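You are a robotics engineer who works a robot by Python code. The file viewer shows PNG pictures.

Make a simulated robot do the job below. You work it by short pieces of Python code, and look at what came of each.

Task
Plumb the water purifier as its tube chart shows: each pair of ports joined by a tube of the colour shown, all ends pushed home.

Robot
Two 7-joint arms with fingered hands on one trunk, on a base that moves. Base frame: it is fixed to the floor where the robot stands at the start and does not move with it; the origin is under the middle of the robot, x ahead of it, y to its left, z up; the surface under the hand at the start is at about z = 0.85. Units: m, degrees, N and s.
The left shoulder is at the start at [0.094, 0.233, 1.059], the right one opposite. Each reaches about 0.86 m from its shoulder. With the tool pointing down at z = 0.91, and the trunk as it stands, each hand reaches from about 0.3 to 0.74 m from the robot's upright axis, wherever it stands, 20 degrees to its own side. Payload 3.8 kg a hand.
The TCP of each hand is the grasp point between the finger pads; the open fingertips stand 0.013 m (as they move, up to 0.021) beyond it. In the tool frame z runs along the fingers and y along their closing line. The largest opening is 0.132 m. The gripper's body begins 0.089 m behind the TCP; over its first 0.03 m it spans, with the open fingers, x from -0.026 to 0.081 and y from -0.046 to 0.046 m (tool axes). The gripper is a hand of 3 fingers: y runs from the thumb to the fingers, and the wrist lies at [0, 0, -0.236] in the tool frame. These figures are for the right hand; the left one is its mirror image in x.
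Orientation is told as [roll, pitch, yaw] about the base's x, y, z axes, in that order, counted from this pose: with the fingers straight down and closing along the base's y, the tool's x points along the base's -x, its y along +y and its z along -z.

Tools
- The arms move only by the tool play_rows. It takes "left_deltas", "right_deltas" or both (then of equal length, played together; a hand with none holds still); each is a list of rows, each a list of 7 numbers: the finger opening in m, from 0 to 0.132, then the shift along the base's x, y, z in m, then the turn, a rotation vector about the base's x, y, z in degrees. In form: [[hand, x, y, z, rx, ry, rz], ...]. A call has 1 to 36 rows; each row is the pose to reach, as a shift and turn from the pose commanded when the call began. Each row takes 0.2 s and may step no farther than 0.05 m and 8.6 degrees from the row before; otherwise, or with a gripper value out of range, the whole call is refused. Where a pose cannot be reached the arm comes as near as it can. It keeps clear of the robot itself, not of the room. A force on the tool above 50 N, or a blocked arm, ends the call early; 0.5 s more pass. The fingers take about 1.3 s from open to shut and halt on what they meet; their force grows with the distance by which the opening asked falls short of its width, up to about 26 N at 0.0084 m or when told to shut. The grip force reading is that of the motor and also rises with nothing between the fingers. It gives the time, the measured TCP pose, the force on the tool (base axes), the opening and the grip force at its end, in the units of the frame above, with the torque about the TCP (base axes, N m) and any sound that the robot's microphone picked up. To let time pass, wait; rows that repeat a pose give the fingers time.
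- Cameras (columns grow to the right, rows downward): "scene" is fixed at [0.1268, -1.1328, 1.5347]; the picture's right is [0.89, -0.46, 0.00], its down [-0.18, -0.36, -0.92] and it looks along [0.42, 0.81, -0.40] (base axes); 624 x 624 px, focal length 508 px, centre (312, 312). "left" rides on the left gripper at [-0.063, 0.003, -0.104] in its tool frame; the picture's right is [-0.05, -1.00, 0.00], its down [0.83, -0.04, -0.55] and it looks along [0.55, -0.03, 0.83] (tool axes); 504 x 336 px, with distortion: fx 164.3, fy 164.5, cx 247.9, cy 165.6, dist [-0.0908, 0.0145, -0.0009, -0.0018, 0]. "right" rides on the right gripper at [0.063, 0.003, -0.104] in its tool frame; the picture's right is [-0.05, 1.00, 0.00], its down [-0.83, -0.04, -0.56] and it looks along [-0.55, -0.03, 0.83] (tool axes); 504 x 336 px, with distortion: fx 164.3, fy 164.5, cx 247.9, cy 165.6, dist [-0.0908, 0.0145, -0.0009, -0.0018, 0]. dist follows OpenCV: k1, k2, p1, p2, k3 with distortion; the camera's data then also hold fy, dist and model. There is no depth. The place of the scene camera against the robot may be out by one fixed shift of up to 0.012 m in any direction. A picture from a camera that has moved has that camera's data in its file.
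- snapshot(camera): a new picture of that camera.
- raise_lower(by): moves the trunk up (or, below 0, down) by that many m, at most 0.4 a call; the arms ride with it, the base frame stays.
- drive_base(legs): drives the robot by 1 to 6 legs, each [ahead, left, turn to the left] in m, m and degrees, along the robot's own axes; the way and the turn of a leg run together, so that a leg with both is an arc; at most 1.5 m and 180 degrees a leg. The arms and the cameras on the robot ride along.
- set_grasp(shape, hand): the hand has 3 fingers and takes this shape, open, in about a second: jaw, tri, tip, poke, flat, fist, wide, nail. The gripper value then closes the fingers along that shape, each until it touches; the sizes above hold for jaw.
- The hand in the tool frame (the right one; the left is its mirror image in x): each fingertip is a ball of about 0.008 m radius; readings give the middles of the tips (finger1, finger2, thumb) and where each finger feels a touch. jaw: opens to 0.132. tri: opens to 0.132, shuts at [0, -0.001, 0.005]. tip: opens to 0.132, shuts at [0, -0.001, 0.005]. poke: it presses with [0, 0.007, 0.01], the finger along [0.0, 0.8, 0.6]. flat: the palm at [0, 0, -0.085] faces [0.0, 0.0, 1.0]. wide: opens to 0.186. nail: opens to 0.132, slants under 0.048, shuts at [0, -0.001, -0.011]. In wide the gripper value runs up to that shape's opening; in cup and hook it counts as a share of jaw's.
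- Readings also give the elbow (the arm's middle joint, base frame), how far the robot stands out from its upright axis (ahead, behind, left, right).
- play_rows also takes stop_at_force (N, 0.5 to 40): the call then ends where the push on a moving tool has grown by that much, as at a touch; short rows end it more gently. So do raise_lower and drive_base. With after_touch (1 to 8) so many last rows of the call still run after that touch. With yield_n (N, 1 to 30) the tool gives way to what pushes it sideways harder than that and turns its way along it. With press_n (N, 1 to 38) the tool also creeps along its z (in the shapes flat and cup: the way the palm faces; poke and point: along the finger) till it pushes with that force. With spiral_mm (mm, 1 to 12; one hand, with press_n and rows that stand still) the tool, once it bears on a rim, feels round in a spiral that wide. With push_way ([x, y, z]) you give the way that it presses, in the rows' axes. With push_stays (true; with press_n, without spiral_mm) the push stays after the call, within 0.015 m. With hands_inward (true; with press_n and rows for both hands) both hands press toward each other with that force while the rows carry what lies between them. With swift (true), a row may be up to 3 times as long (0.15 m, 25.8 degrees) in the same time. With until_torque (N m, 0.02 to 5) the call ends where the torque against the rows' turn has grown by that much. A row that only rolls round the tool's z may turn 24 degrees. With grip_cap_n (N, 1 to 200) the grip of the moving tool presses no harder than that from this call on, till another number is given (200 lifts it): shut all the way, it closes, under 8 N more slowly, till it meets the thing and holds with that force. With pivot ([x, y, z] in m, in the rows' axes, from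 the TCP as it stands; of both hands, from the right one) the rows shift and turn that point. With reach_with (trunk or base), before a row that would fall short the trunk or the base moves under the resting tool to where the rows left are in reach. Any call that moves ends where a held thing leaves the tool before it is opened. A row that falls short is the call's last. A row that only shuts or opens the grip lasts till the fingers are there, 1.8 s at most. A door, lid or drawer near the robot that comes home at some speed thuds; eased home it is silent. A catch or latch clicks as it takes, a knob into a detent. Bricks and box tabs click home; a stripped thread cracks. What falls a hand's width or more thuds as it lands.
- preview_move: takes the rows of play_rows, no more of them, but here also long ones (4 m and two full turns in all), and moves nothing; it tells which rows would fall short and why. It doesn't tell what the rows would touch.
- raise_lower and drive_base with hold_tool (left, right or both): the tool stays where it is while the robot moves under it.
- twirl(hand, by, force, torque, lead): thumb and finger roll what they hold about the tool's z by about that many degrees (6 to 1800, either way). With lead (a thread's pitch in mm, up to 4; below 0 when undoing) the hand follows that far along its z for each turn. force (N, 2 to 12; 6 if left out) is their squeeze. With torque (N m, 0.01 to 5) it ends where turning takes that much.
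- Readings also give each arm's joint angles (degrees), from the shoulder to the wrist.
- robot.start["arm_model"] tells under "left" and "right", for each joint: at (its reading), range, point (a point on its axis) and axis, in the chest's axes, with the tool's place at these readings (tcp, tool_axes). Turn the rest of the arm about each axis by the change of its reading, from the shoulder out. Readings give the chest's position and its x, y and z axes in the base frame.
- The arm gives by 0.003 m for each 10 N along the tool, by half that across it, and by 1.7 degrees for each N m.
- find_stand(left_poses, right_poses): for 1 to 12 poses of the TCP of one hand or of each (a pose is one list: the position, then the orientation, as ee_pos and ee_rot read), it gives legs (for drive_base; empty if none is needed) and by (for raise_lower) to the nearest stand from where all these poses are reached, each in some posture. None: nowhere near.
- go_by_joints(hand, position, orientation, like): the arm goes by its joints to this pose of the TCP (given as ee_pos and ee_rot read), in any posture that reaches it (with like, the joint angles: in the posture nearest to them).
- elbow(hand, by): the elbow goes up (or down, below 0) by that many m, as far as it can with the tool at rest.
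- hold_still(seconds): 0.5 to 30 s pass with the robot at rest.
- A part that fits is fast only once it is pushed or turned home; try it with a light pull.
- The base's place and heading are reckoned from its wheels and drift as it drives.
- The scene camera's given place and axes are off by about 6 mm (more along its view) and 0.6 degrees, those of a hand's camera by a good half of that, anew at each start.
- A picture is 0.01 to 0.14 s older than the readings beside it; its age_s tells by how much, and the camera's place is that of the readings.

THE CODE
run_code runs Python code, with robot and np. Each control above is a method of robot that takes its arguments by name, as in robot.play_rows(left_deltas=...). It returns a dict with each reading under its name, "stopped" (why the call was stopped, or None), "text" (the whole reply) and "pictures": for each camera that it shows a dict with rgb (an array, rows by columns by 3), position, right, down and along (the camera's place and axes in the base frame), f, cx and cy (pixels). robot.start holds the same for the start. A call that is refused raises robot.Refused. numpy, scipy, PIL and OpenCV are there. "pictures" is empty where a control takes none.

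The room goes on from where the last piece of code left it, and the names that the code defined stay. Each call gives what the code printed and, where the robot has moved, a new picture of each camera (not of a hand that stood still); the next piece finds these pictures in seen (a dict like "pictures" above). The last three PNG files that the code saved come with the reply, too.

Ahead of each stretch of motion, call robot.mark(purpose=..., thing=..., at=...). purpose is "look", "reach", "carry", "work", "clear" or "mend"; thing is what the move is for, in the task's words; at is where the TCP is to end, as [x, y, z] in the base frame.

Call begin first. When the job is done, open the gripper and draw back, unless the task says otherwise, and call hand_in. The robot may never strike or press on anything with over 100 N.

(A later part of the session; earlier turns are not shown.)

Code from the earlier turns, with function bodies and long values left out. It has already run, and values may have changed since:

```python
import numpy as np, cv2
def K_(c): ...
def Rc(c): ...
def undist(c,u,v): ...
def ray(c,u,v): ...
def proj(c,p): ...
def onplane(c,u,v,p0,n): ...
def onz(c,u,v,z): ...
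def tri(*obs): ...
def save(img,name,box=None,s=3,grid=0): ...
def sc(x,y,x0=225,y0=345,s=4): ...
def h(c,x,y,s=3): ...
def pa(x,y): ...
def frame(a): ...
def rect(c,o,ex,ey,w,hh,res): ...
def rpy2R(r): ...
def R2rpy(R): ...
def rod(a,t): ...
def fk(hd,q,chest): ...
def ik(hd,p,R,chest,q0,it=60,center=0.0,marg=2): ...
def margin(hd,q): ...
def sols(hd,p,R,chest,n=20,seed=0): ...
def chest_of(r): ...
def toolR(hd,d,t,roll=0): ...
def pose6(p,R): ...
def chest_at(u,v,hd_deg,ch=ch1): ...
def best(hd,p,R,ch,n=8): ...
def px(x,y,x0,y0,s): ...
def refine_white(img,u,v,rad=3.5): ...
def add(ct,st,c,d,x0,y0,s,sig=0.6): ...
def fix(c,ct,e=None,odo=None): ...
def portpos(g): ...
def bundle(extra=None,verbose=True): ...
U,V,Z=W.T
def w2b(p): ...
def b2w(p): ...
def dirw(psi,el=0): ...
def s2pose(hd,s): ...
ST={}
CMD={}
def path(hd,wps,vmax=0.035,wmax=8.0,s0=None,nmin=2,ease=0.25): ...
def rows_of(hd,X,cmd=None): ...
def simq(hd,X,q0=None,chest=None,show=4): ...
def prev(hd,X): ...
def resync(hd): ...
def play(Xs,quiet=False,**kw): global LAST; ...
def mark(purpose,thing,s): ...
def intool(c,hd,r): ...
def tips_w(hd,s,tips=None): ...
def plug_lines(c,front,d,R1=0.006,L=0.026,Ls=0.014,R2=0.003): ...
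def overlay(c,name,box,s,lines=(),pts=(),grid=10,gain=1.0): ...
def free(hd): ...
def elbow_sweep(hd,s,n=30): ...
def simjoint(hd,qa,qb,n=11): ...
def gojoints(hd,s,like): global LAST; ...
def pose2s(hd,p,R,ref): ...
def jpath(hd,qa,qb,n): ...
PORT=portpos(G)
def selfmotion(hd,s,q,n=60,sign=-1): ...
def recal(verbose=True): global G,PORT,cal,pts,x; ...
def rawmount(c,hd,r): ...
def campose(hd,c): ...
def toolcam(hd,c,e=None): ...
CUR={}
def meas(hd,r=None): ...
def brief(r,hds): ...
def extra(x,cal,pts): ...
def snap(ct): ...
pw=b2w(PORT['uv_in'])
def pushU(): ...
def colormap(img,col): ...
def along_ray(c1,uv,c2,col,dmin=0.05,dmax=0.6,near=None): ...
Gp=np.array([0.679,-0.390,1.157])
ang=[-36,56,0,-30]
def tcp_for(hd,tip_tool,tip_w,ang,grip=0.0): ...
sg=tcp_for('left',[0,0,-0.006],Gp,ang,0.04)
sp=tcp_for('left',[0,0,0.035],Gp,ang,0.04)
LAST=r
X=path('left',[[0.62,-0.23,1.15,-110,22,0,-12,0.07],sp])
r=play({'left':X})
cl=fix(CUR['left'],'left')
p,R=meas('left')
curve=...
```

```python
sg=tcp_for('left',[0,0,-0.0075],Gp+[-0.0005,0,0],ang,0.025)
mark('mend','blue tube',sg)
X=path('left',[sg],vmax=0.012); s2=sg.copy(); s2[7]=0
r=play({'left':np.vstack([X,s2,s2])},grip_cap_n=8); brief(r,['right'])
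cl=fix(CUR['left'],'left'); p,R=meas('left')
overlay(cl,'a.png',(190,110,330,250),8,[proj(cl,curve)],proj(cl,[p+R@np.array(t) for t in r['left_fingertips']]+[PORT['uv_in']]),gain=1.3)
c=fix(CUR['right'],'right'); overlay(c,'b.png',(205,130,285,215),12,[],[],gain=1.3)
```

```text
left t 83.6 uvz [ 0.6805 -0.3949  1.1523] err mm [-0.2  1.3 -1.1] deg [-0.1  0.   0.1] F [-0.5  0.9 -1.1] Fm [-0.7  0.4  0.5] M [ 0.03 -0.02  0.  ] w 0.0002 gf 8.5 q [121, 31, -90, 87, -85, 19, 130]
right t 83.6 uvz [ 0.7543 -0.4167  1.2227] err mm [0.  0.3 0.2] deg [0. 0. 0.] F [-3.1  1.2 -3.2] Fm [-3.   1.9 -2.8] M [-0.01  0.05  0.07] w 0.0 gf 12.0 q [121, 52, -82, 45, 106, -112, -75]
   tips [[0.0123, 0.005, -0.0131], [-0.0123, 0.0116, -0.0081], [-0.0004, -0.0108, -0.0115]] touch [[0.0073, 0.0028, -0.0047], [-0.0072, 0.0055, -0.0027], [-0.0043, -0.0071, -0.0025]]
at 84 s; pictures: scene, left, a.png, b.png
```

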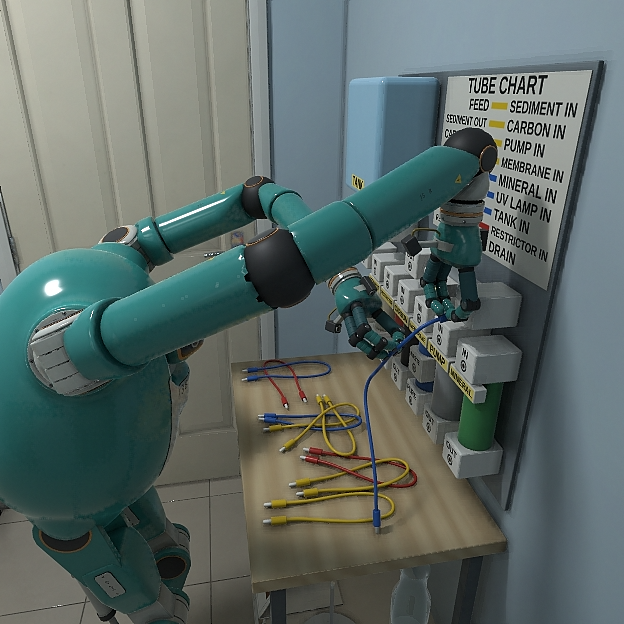

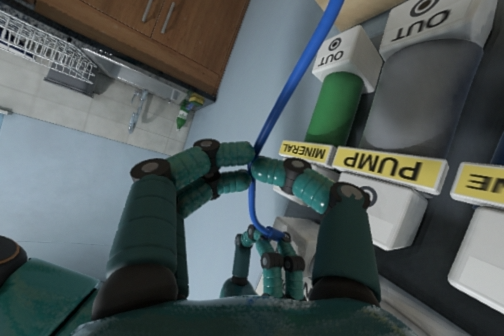

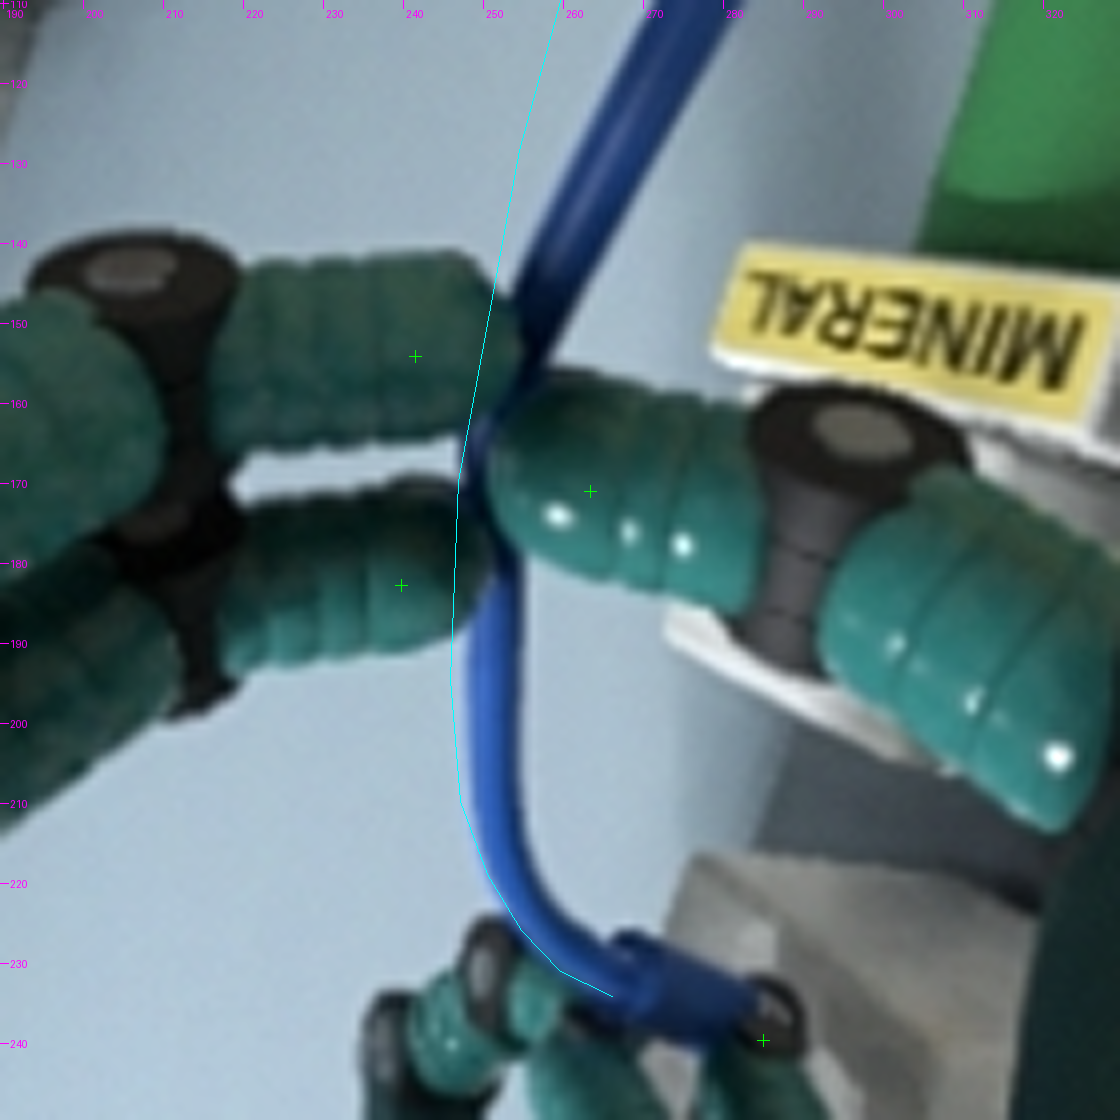

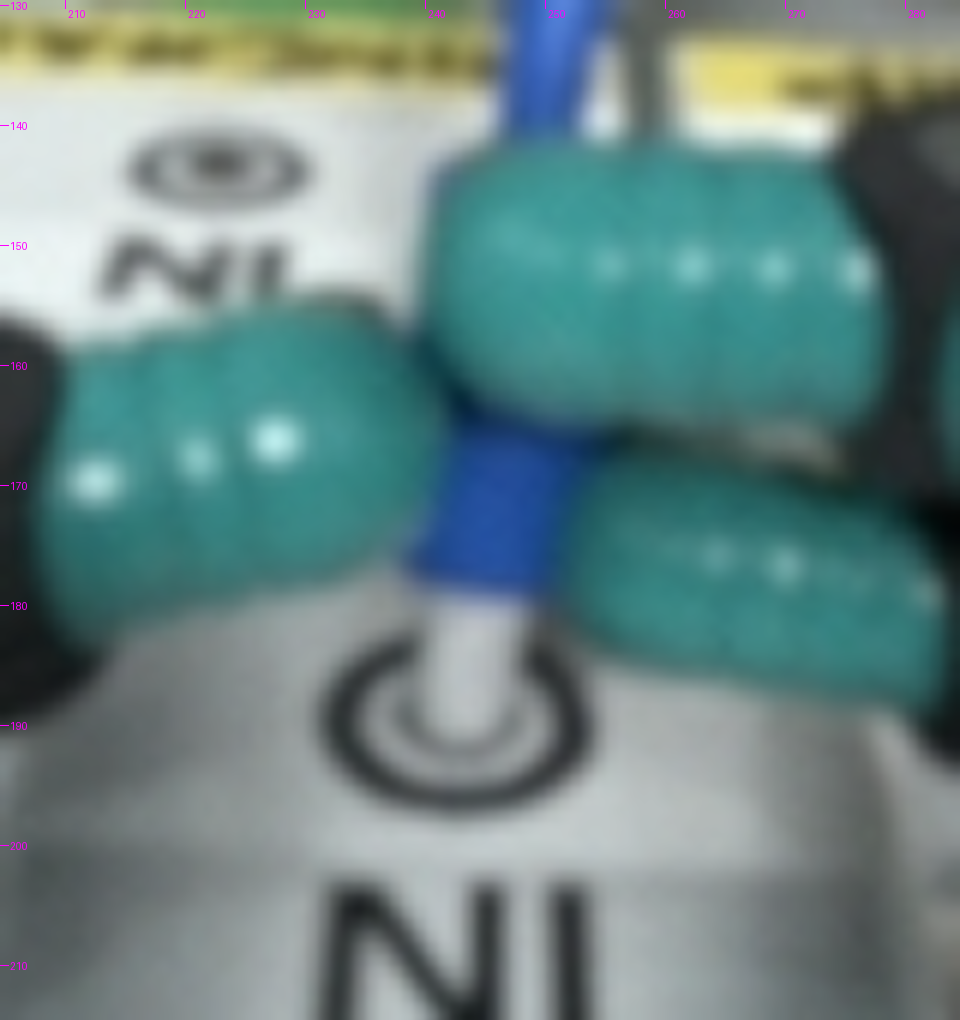

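```python
print(LAST['left_fingertips'],LAST.get('left_touch'))
free('right'); s=ST['right'].copy(); s[7]=0.022
g=tcp_for('right',[0,0,-0.006],[0.726,-0.4115,1.2130],[-7,22,0,0],0.022); print(s,g)
mark('mend','blue tube end',g)
r=play({'right':np.vstack([s,path('right',[g],s0=s,vmax=0.008,wmax=4)])})
c=fix(CUR['right'],'right'); p,R=meas('right'); tp=[p+R@np.array(t) for t in r['right_fingertips']]
overlay(c,'a.png',(195,120,305,230),10,[proj(c,curve)],proj(c,tp+[PORT['uv_in']]),gain=1.3)
cl=fix(snap('left'),'left'); overlay(cl,'b.png',(220,180,320,270),11,[proj(cl,curve)],proj(cl,tp+[PORT['uv_in']]),gain=1.5)
cs=fix(snap('scene'),'scene'); overlay(cs,'c.png',(405,275,485,345),12,[proj(cs,curve)],proj(cs,tp+[PORT['uv_in']]),gain=1.3)
```

```text
[[-0.0121, 0.0045, -0.0101], [0.0125, 0.0051, -0.0087], [0.0, -0.0106, -0.0105]] None
[ 0.7543 -0.4167  1.2227  6.4066 -0.3803  0.      0.261   0.022 ] [ 0.7282 -0.4118  1.2074 -7.     22.      0.      0.      0.022 ]
right t 87.5 uvz [ 0.7288 -0.4113  1.2066] err mm [ 0.6  0.4 -0.9] deg [-0.1 -0.1  0.3] F [ 0.5 -0.8  1. ] Fm  M [0.   0.02 0.02] w 0.0221 gf 0.1 q [119, 73, -78, 91, 98, -92, -39]
at 92 s; pictures: scene, right, a.png, b.png, c.png
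```

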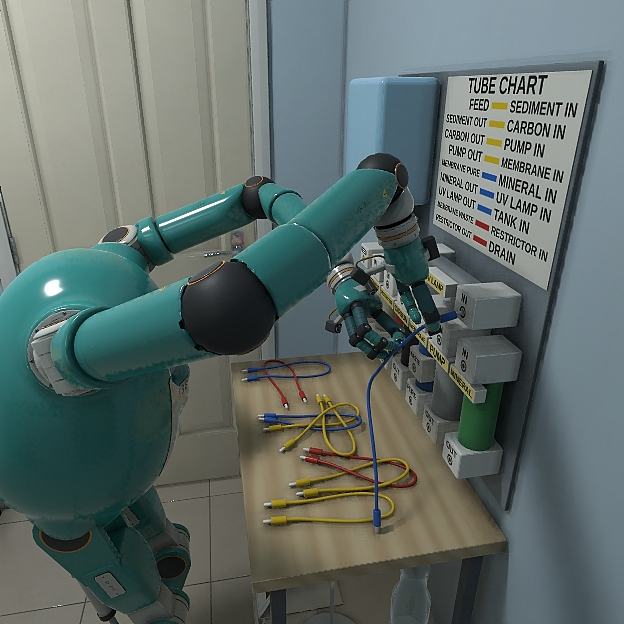

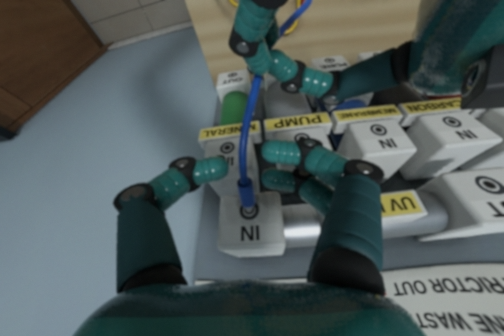

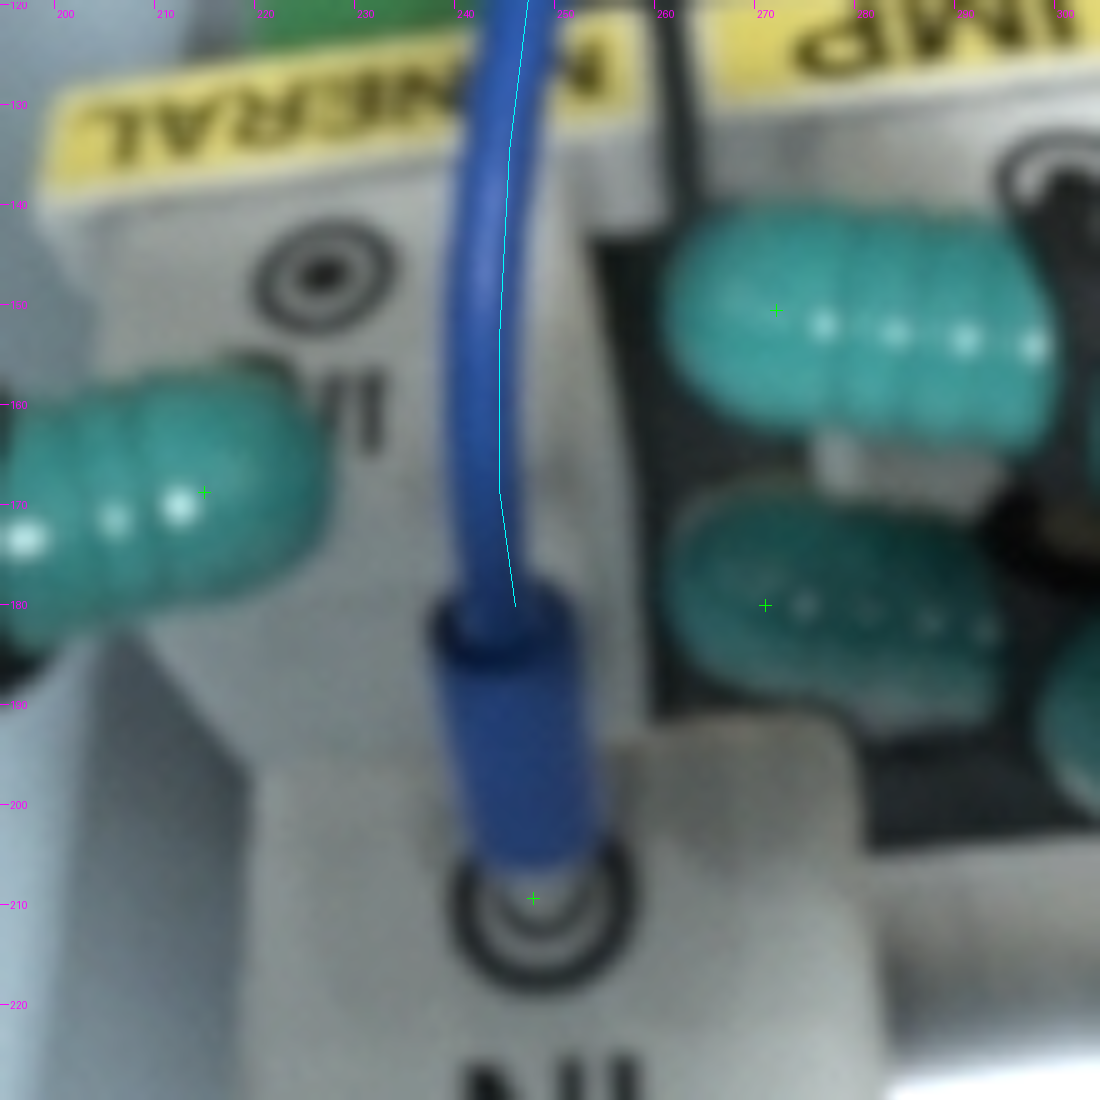

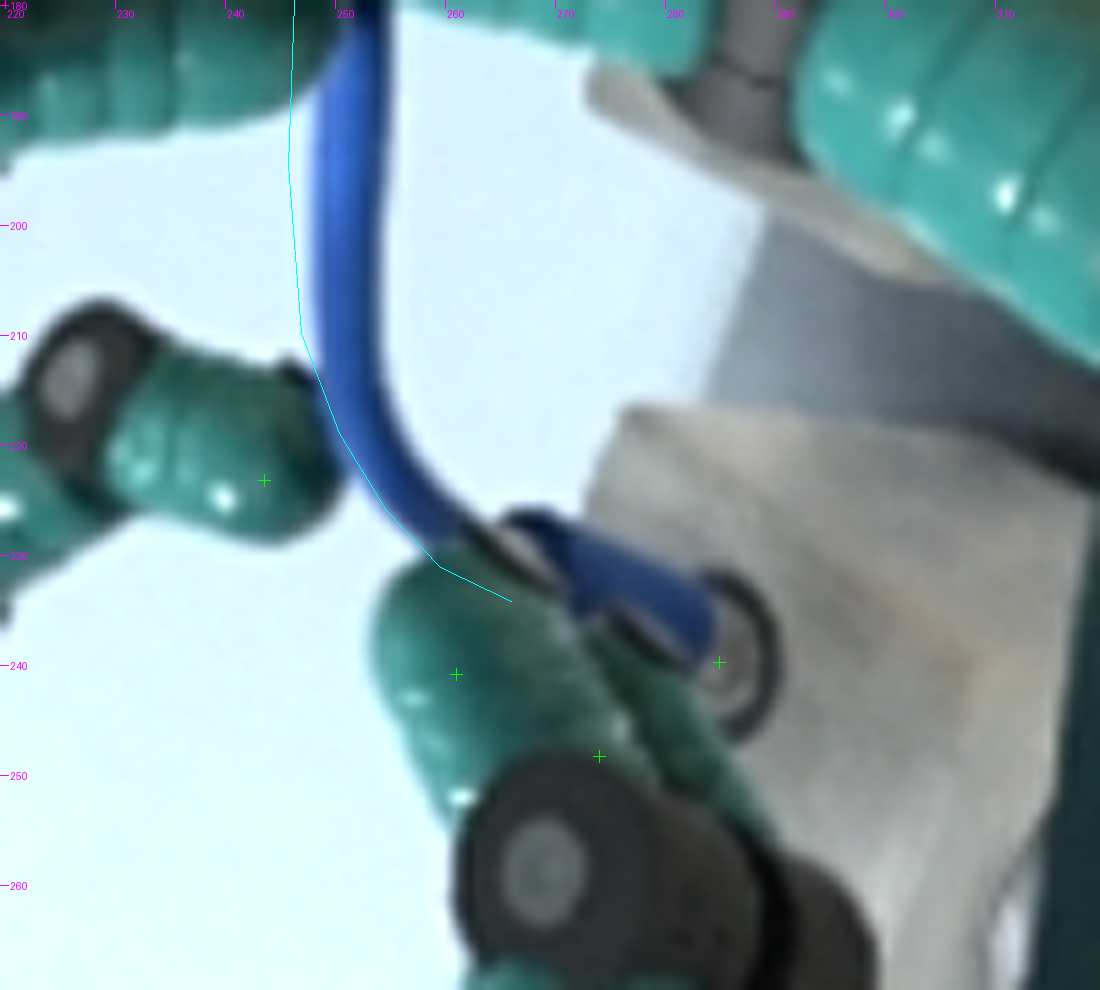

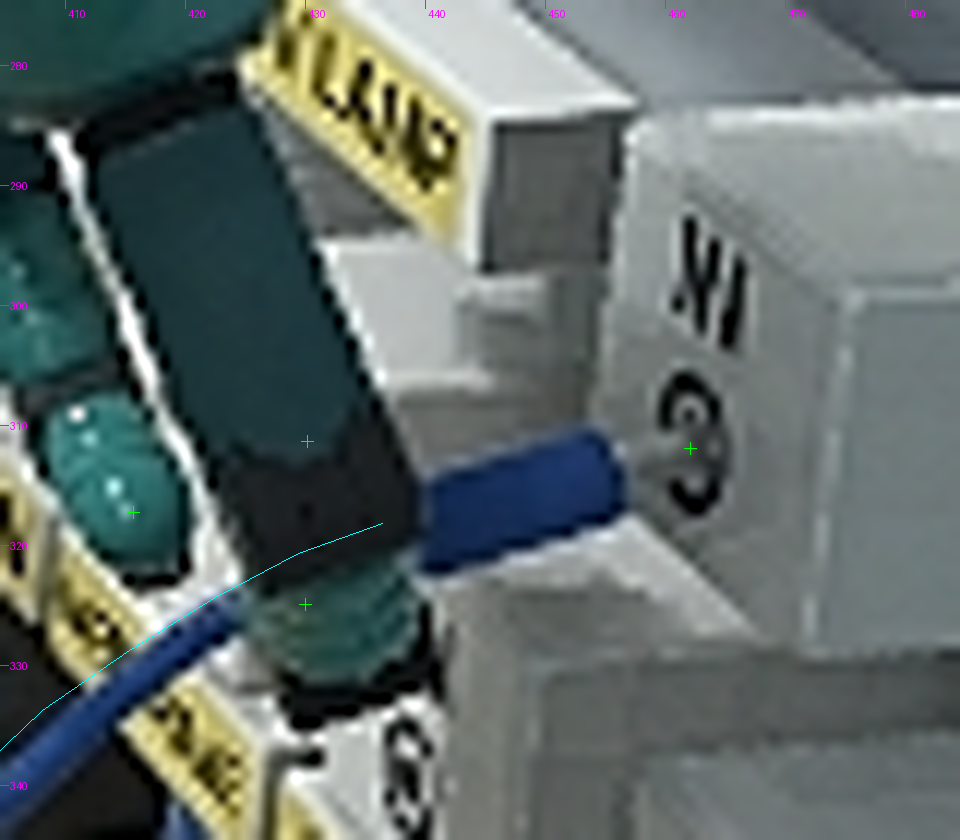

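```python
re_,e=tri((c,245,181.7),(cs,440.3,318.3)); print(b2w(re_),R.T@(re_-p),e)
fr,e=tri((c,248,202.5),(cs,454.5,314.3)); print(b2w(fr),R.T@(fr-p),e, b2w(fr-re_)/np.linalg.norm(fr-re_), np.linalg.norm(fr-re_), (pw-b2w(fr))*1000)
for uv in [(243.2,170),(242.6,160),(242.7,150),(243.6,140),(245,130),(247,120)]:
    o=along_ray(c,uv,cs,'B',0.09,0.16); o2=along_ray(c,uv,cl,'B',0.09,0.16); print(uv,[(R.T@(w2b(q[0])-p)).round(4) for q in o],[(R.T@(w2b(q[0])-p)).round(4) for q in o2],[q[1] for q in o2])
print(LAST['right_fingertips'])
```

```text
[ 0.7456 -0.4142  1.218 ] [-0.0199 -0.0009 -0.0041] [0.0008, 0.0008]
[ 0.7677 -0.4159  1.2252] [-0.0432 -0.0001 -0.0025] [0.0007, 0.0007] [ 0.9477 -0.0753  0.3102] 0.023365149152015784 [10.8403 -1.7275  3.1938]
(243.2, 170) [] [] []
(242.6, 160) [] [array([ 0.0013, -0.0016, -0.0041])] [6.0]
(242.7, 150) [array([ 0.0087, -0.001 , -0.0026])] [array([ 0.0087, -0.0011, -0.0028])] [7.0]
(243.6, 140) [array([ 0.0151, -0.    ,  0.    ])] [array([ 0.0156, -0.    , -0.0011])] [8.5]
(245, 130) [array([0.0213, 0.0013, 0.0028])] [array([0.0218, 0.0014, 0.0015])] [8.5]
(247, 120) [array([0.0271, 0.003 , 0.0063]), array([0.0175, 0.0027, 0.0356])] [array([0.0276, 0.003 , 0.005 ])] [9.5]
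[[0.0118, 0.0185, -0.0112], [-0.0122, 0.0184, -0.0118], [0.0, -0.0207, -0.0117]]
at 92 s; pictures: none, as the robot has not moved
```

```python
free('right'); g=ST['right'].copy(); g[:3]+=b2w(R@np.array([-0.0015,-0.0005,0.004])); g[4]+=5; g2=g.copy(); g2[7]=0
mark('reach','blue tube end',g)
r=play({'right':np.vstack([path('right',[g],vmax=0.003,wmax=3),g2,g2])},grip_cap_n=8); print(r['right_fingertips'])
def views(hd='right',other=None,pt=None,gain=1.3):
    c=fix(snap(hd),hd); p,R=campose(hd,CUR[hd]); tp=[p+R@np.array(t) for t in LAST[hd+'_fingertips']]; ex=[] if pt is None else [pt]
    overlay(c,'a.png',(195,120,305,230),10,[],proj(c,tp+ex),gain=gain)
    cs=fix(snap('scene'),'scene'); q=proj(cs,p); overlay(cs,'b.png',(q[0]-45,q[1]-45,q[0]+55,q[1]+35),11,[],proj(cs,tp+ex),gain=gain)
    if other:
        co=fix(snap(other),other); q=proj(co,p); overlay(co,'c.png',(q[0]-55,q[1]-50,q[0]+55,q[1]+50),10,[],proj(co,tp+ex),gain=gain)
    return c,cs,p,R
c,cs,p,R=views('right','left',PORT['uv_in'])
```

```text
right t 98.6 uvz [ 0.7302 -0.4139  1.202 ] err mm [-1.4 -1.9 -1.5] deg [ 0.   0.1 -0.4] F [-1.1  0.9  0. ] Fm [-0.8 -0.2  0.2] M [ 0.03 -0.06  0.01] w 0.0002 gf 3.4 q [119, 75, -79, 96, 94, -88, -36]
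   tips [[0.0118, 0.0065, -0.0106], [-0.0127, 0.0078, -0.0113], [0.0005, -0.011, -0.01]] touch [None, [-0.0173, 0.0048, -0.0079], None]
[[0.0118, 0.0065, -0.0106], [-0.0127, 0.0078, -0.0113], [0.0005, -0.011, -0.01]]
at 104 s; pictures: scene, right, a.png, b.png, c.png
```

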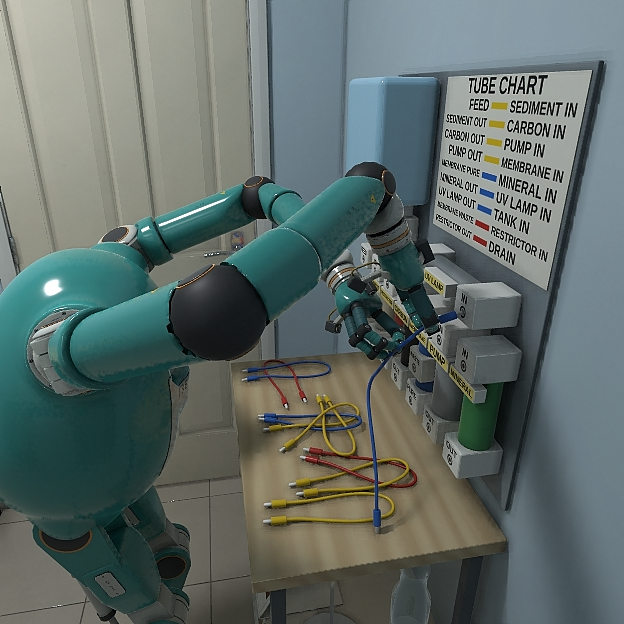

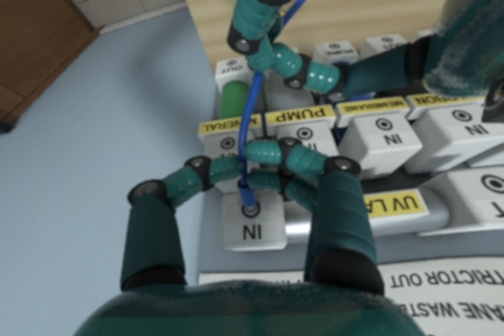

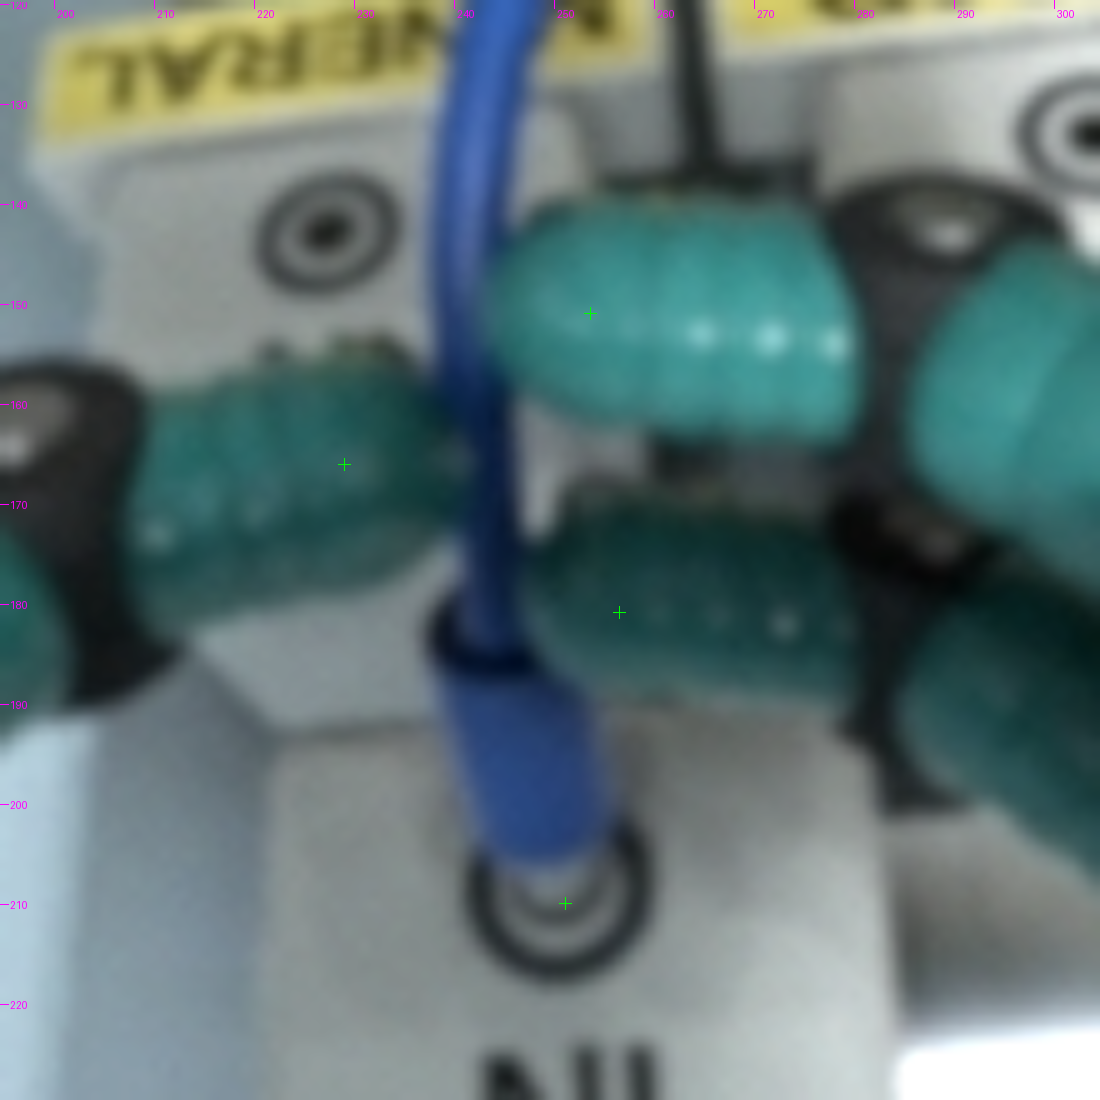

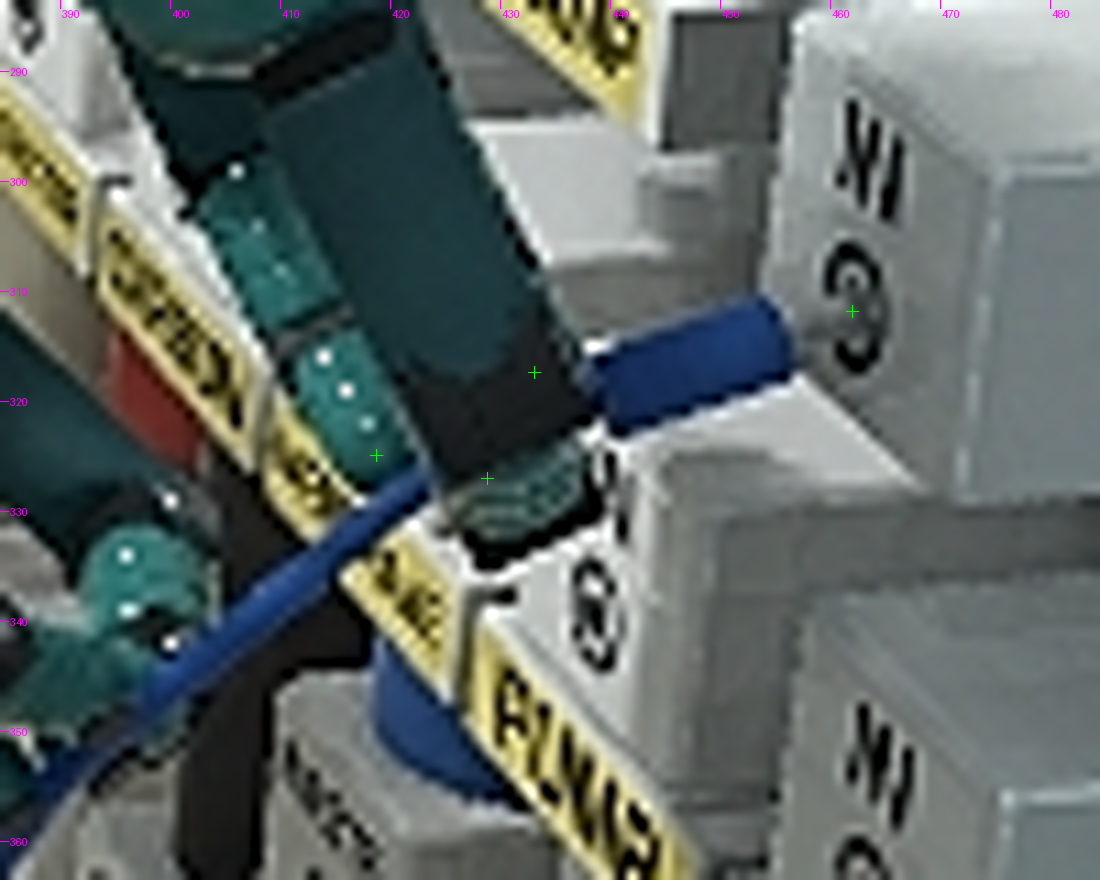

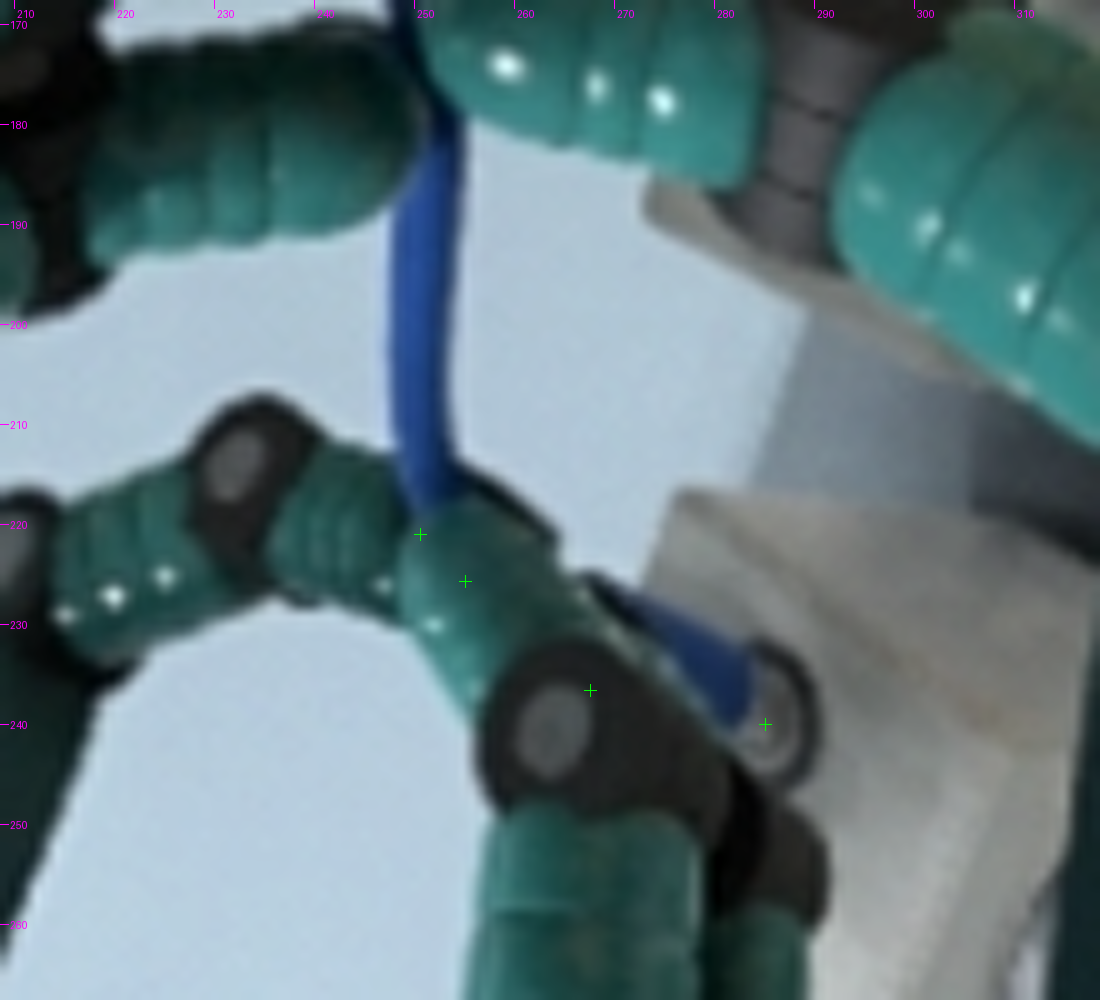

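```python
re_,e=tri((c,245,182.3),(cs,440,319)); hole=PORT['uv_in']+0.002*U
dd=(hole-re_)/np.linalg.norm(hole-re_); print(b2w(re_),R.T@(re_-p),b2w(dd),np.linalg.norm(hole-re_))
free('left'); s=ST['left'].copy(); s[7]=0.03; t=s.copy(); t[:3]-=b2w(s2pose('left',s)[1][:,2])*0.045
mark('clear','blue tube',t)
r=play({'left':np.vstack([s,s,path('left',[t],s0=s,vmax=0.015)])})
brief(r,['right'])
free('right'); p,R=CMD['right']; ax=np.cross(dd,U); an=np.arcsin(np.linalg.norm(ax)); ax/=np.linalg.norm(ax)
X=[]
for k in np.linspace(0.1,1,10):
    Q=rod(ax,an*k); X.append(pose2s('right',hole+Q@(p-hole),Q@R,ST['right']))
print(X[-1])
mark('work','blue tube end into UV LAMP IN',X[-1])
r=play({'right':X+[X[-1]]*3},press_n=4,push_way=pushU())
c,cs,p,R=views('right','left',PORT['uv_in'])
```

```text
[ 0.744  -0.4162  1.217 ] [-0.0191 -0.0005 -0.0072] [ 0.9537 -0.0378  0.2984] 0.0383166409074465
left t 109.4 uvz [ 0.6667 -0.3583  1.1742] err mm [-0.9 -0.4  0.4] deg [0.1 0.1 0.1] F [ 0.4 -0.2  0.3] Fm  M [-0.03  0.01 -0.01] w 0.0291 gf 0.0 q [122, 38, -90, 95, -85, 20, 131]
right t 109.4 uvz [ 0.7303 -0.4142  1.2019] err mm [-1.3 -2.2 -1.6] deg [-0.   0.1 -0.4] F [-2.6  0.2  0.1] Fm  M [ 0.   -0.04  0.  ] w 0.0002 gf 8.3 q [119, 75, -79, 96, 94, -87, -36]
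   tips [[0.0115, 0.0074, -0.0112], [-0.0127, 0.0078, -0.0113], [0.0005, -0.011, -0.01]] touch [None, [-0.016, 0.0039, -0.0077], None]
[ 0.7246 -0.4162  1.2181 -4.5354  9.6591  0.     -1.8992  0.    ]
right t 114.0 uvz [ 0.727  -0.4152  1.2201] err mm [2.4 1.1 2. ] deg [-0.1 -0.2 -0.1] F [-3.1 -0.1 -1. ] Fm [-2.8  0.6 -0.9] M [ 0.03 -0.03  0.03] w 0.0002 gf 7.8 q [121, 65, -79, 74, 104, -103, -49]
   tips [[0.0115, 0.0074, -0.0112], [-0.0127, 0.0078, -0.0113], [0.0005, -0.011, -0.01]] touch [None, [-0.0167, 0.004, -0.0063], None]
at 114 s; pictures: scene, right, left, a.png, b.png, c.png
```

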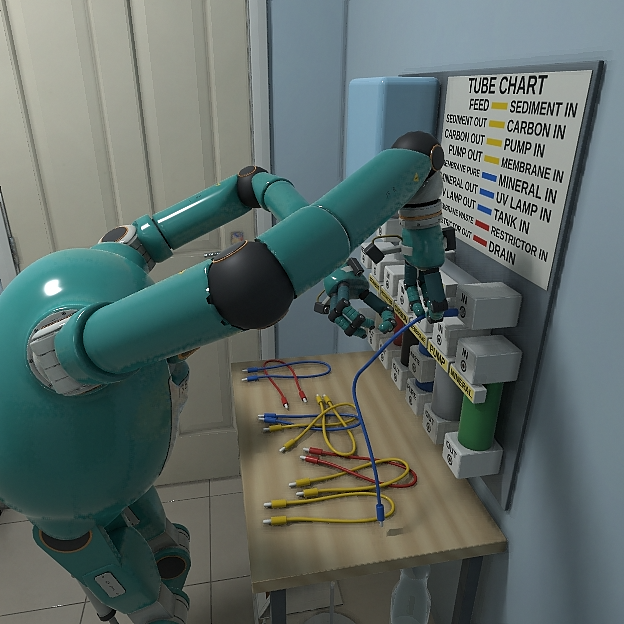

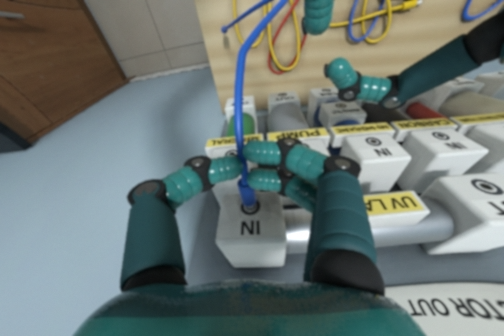

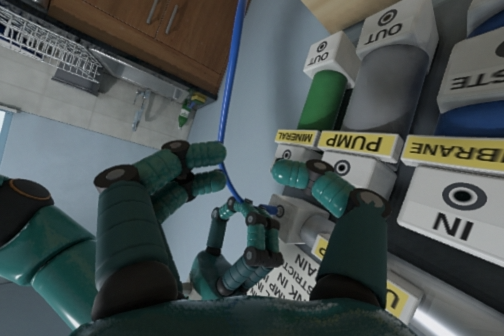

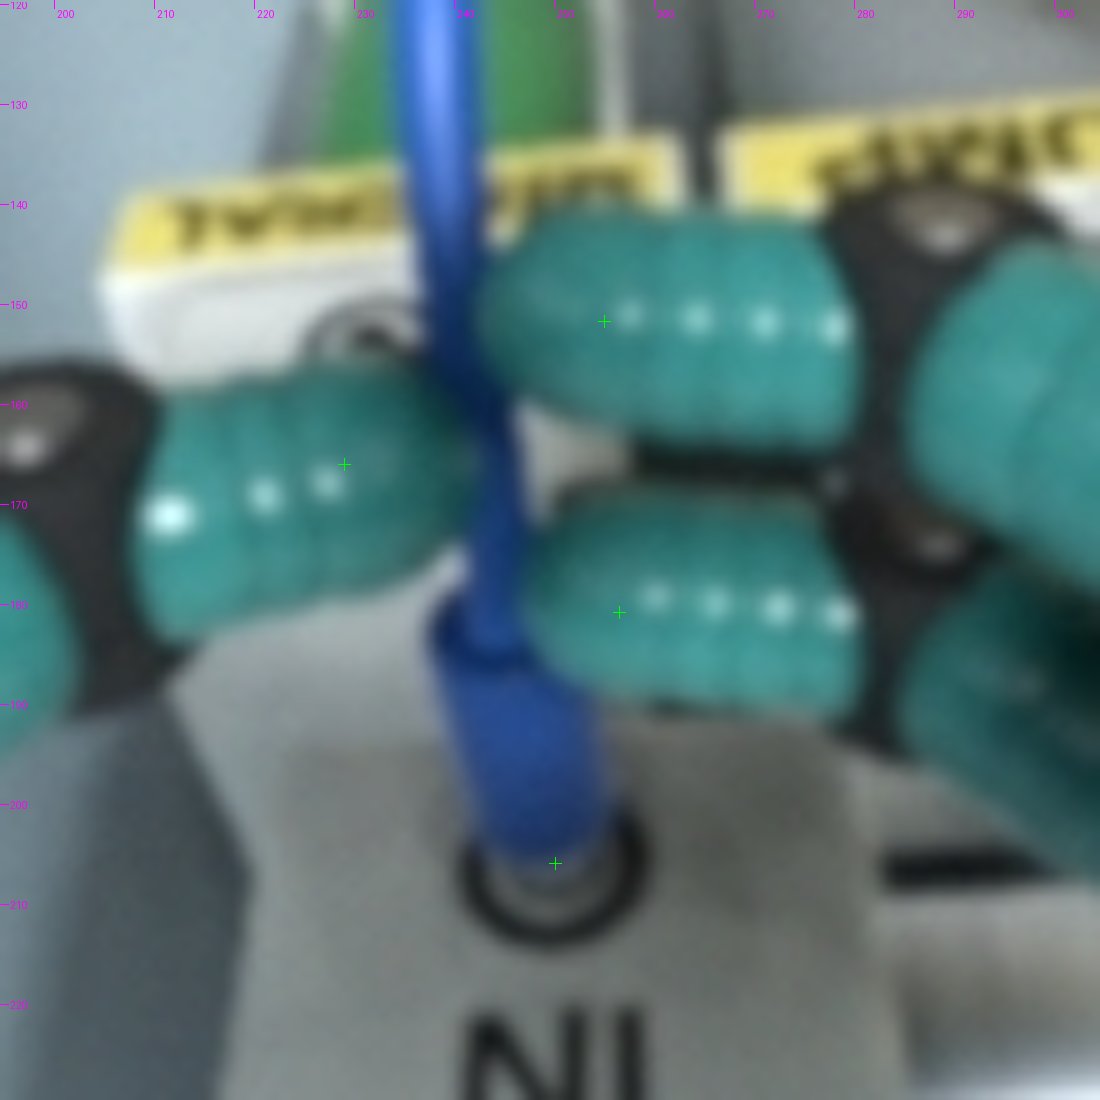

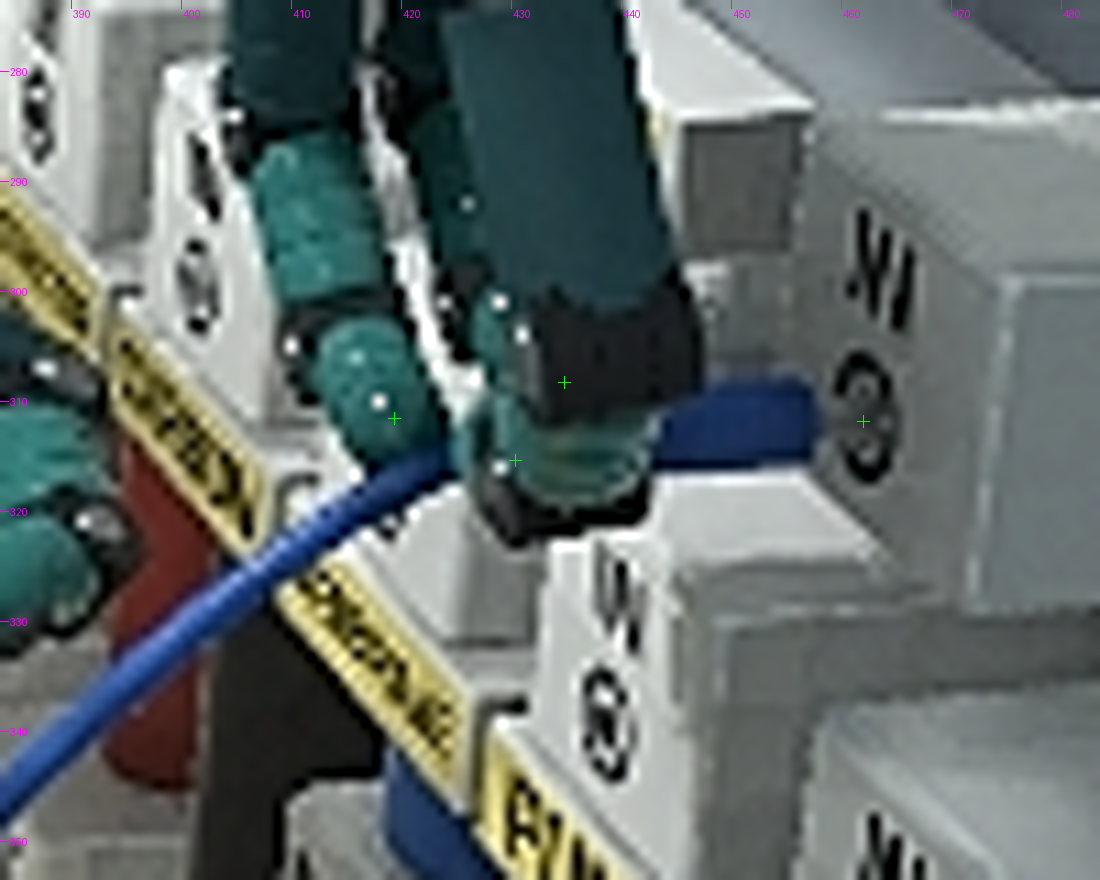

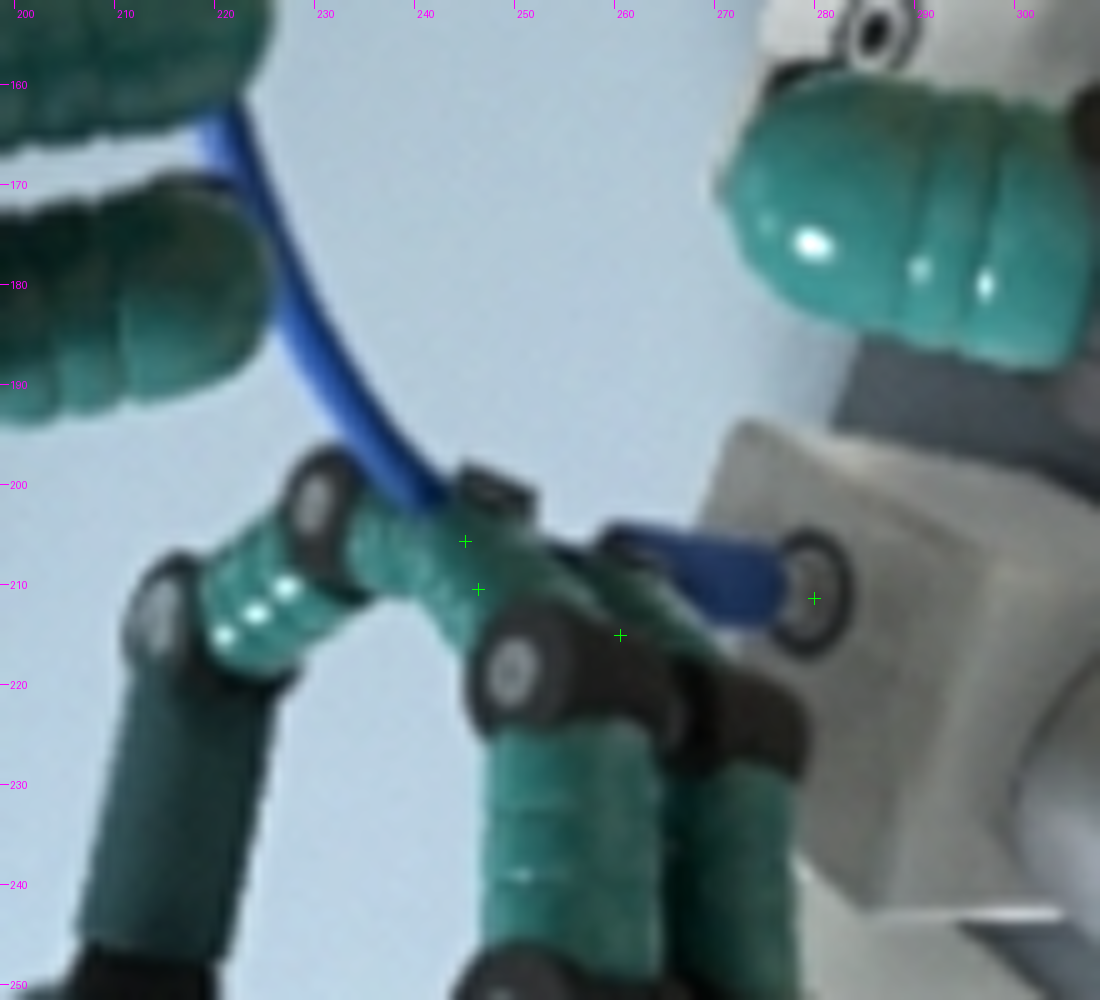

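```python
s=ST['right'].copy(); s[2]-=0.0007
r=play({'right':[s]*7},press_n=10,push_way=pushU())
c,cs,p,R=views('right','left',PORT['uv_in'])
```

```text
right t 115.7 uvz [ 0.7318 -0.414   1.22  ] err mm [4.8 1.2 0.6] deg [ 0.1  0.  -0. ] F [-7.1  1.1 -0.3] Fm [-4.5  0.4 -0.8] M [-0.   -0.09  0.04] w 0.0002 gf 7.6 q [121, 64, -80, 72, 104, -103, -50]
   tips [[0.0115, 0.0074, -0.0112], [-0.0127, 0.0078, -0.0113], [0.0005, -0.011, -0.01]] touch [None, [-0.0152, 0.0038, -0.0061], None]
at 116 s; pictures: scene, right, a.png, b.png, c.png
```

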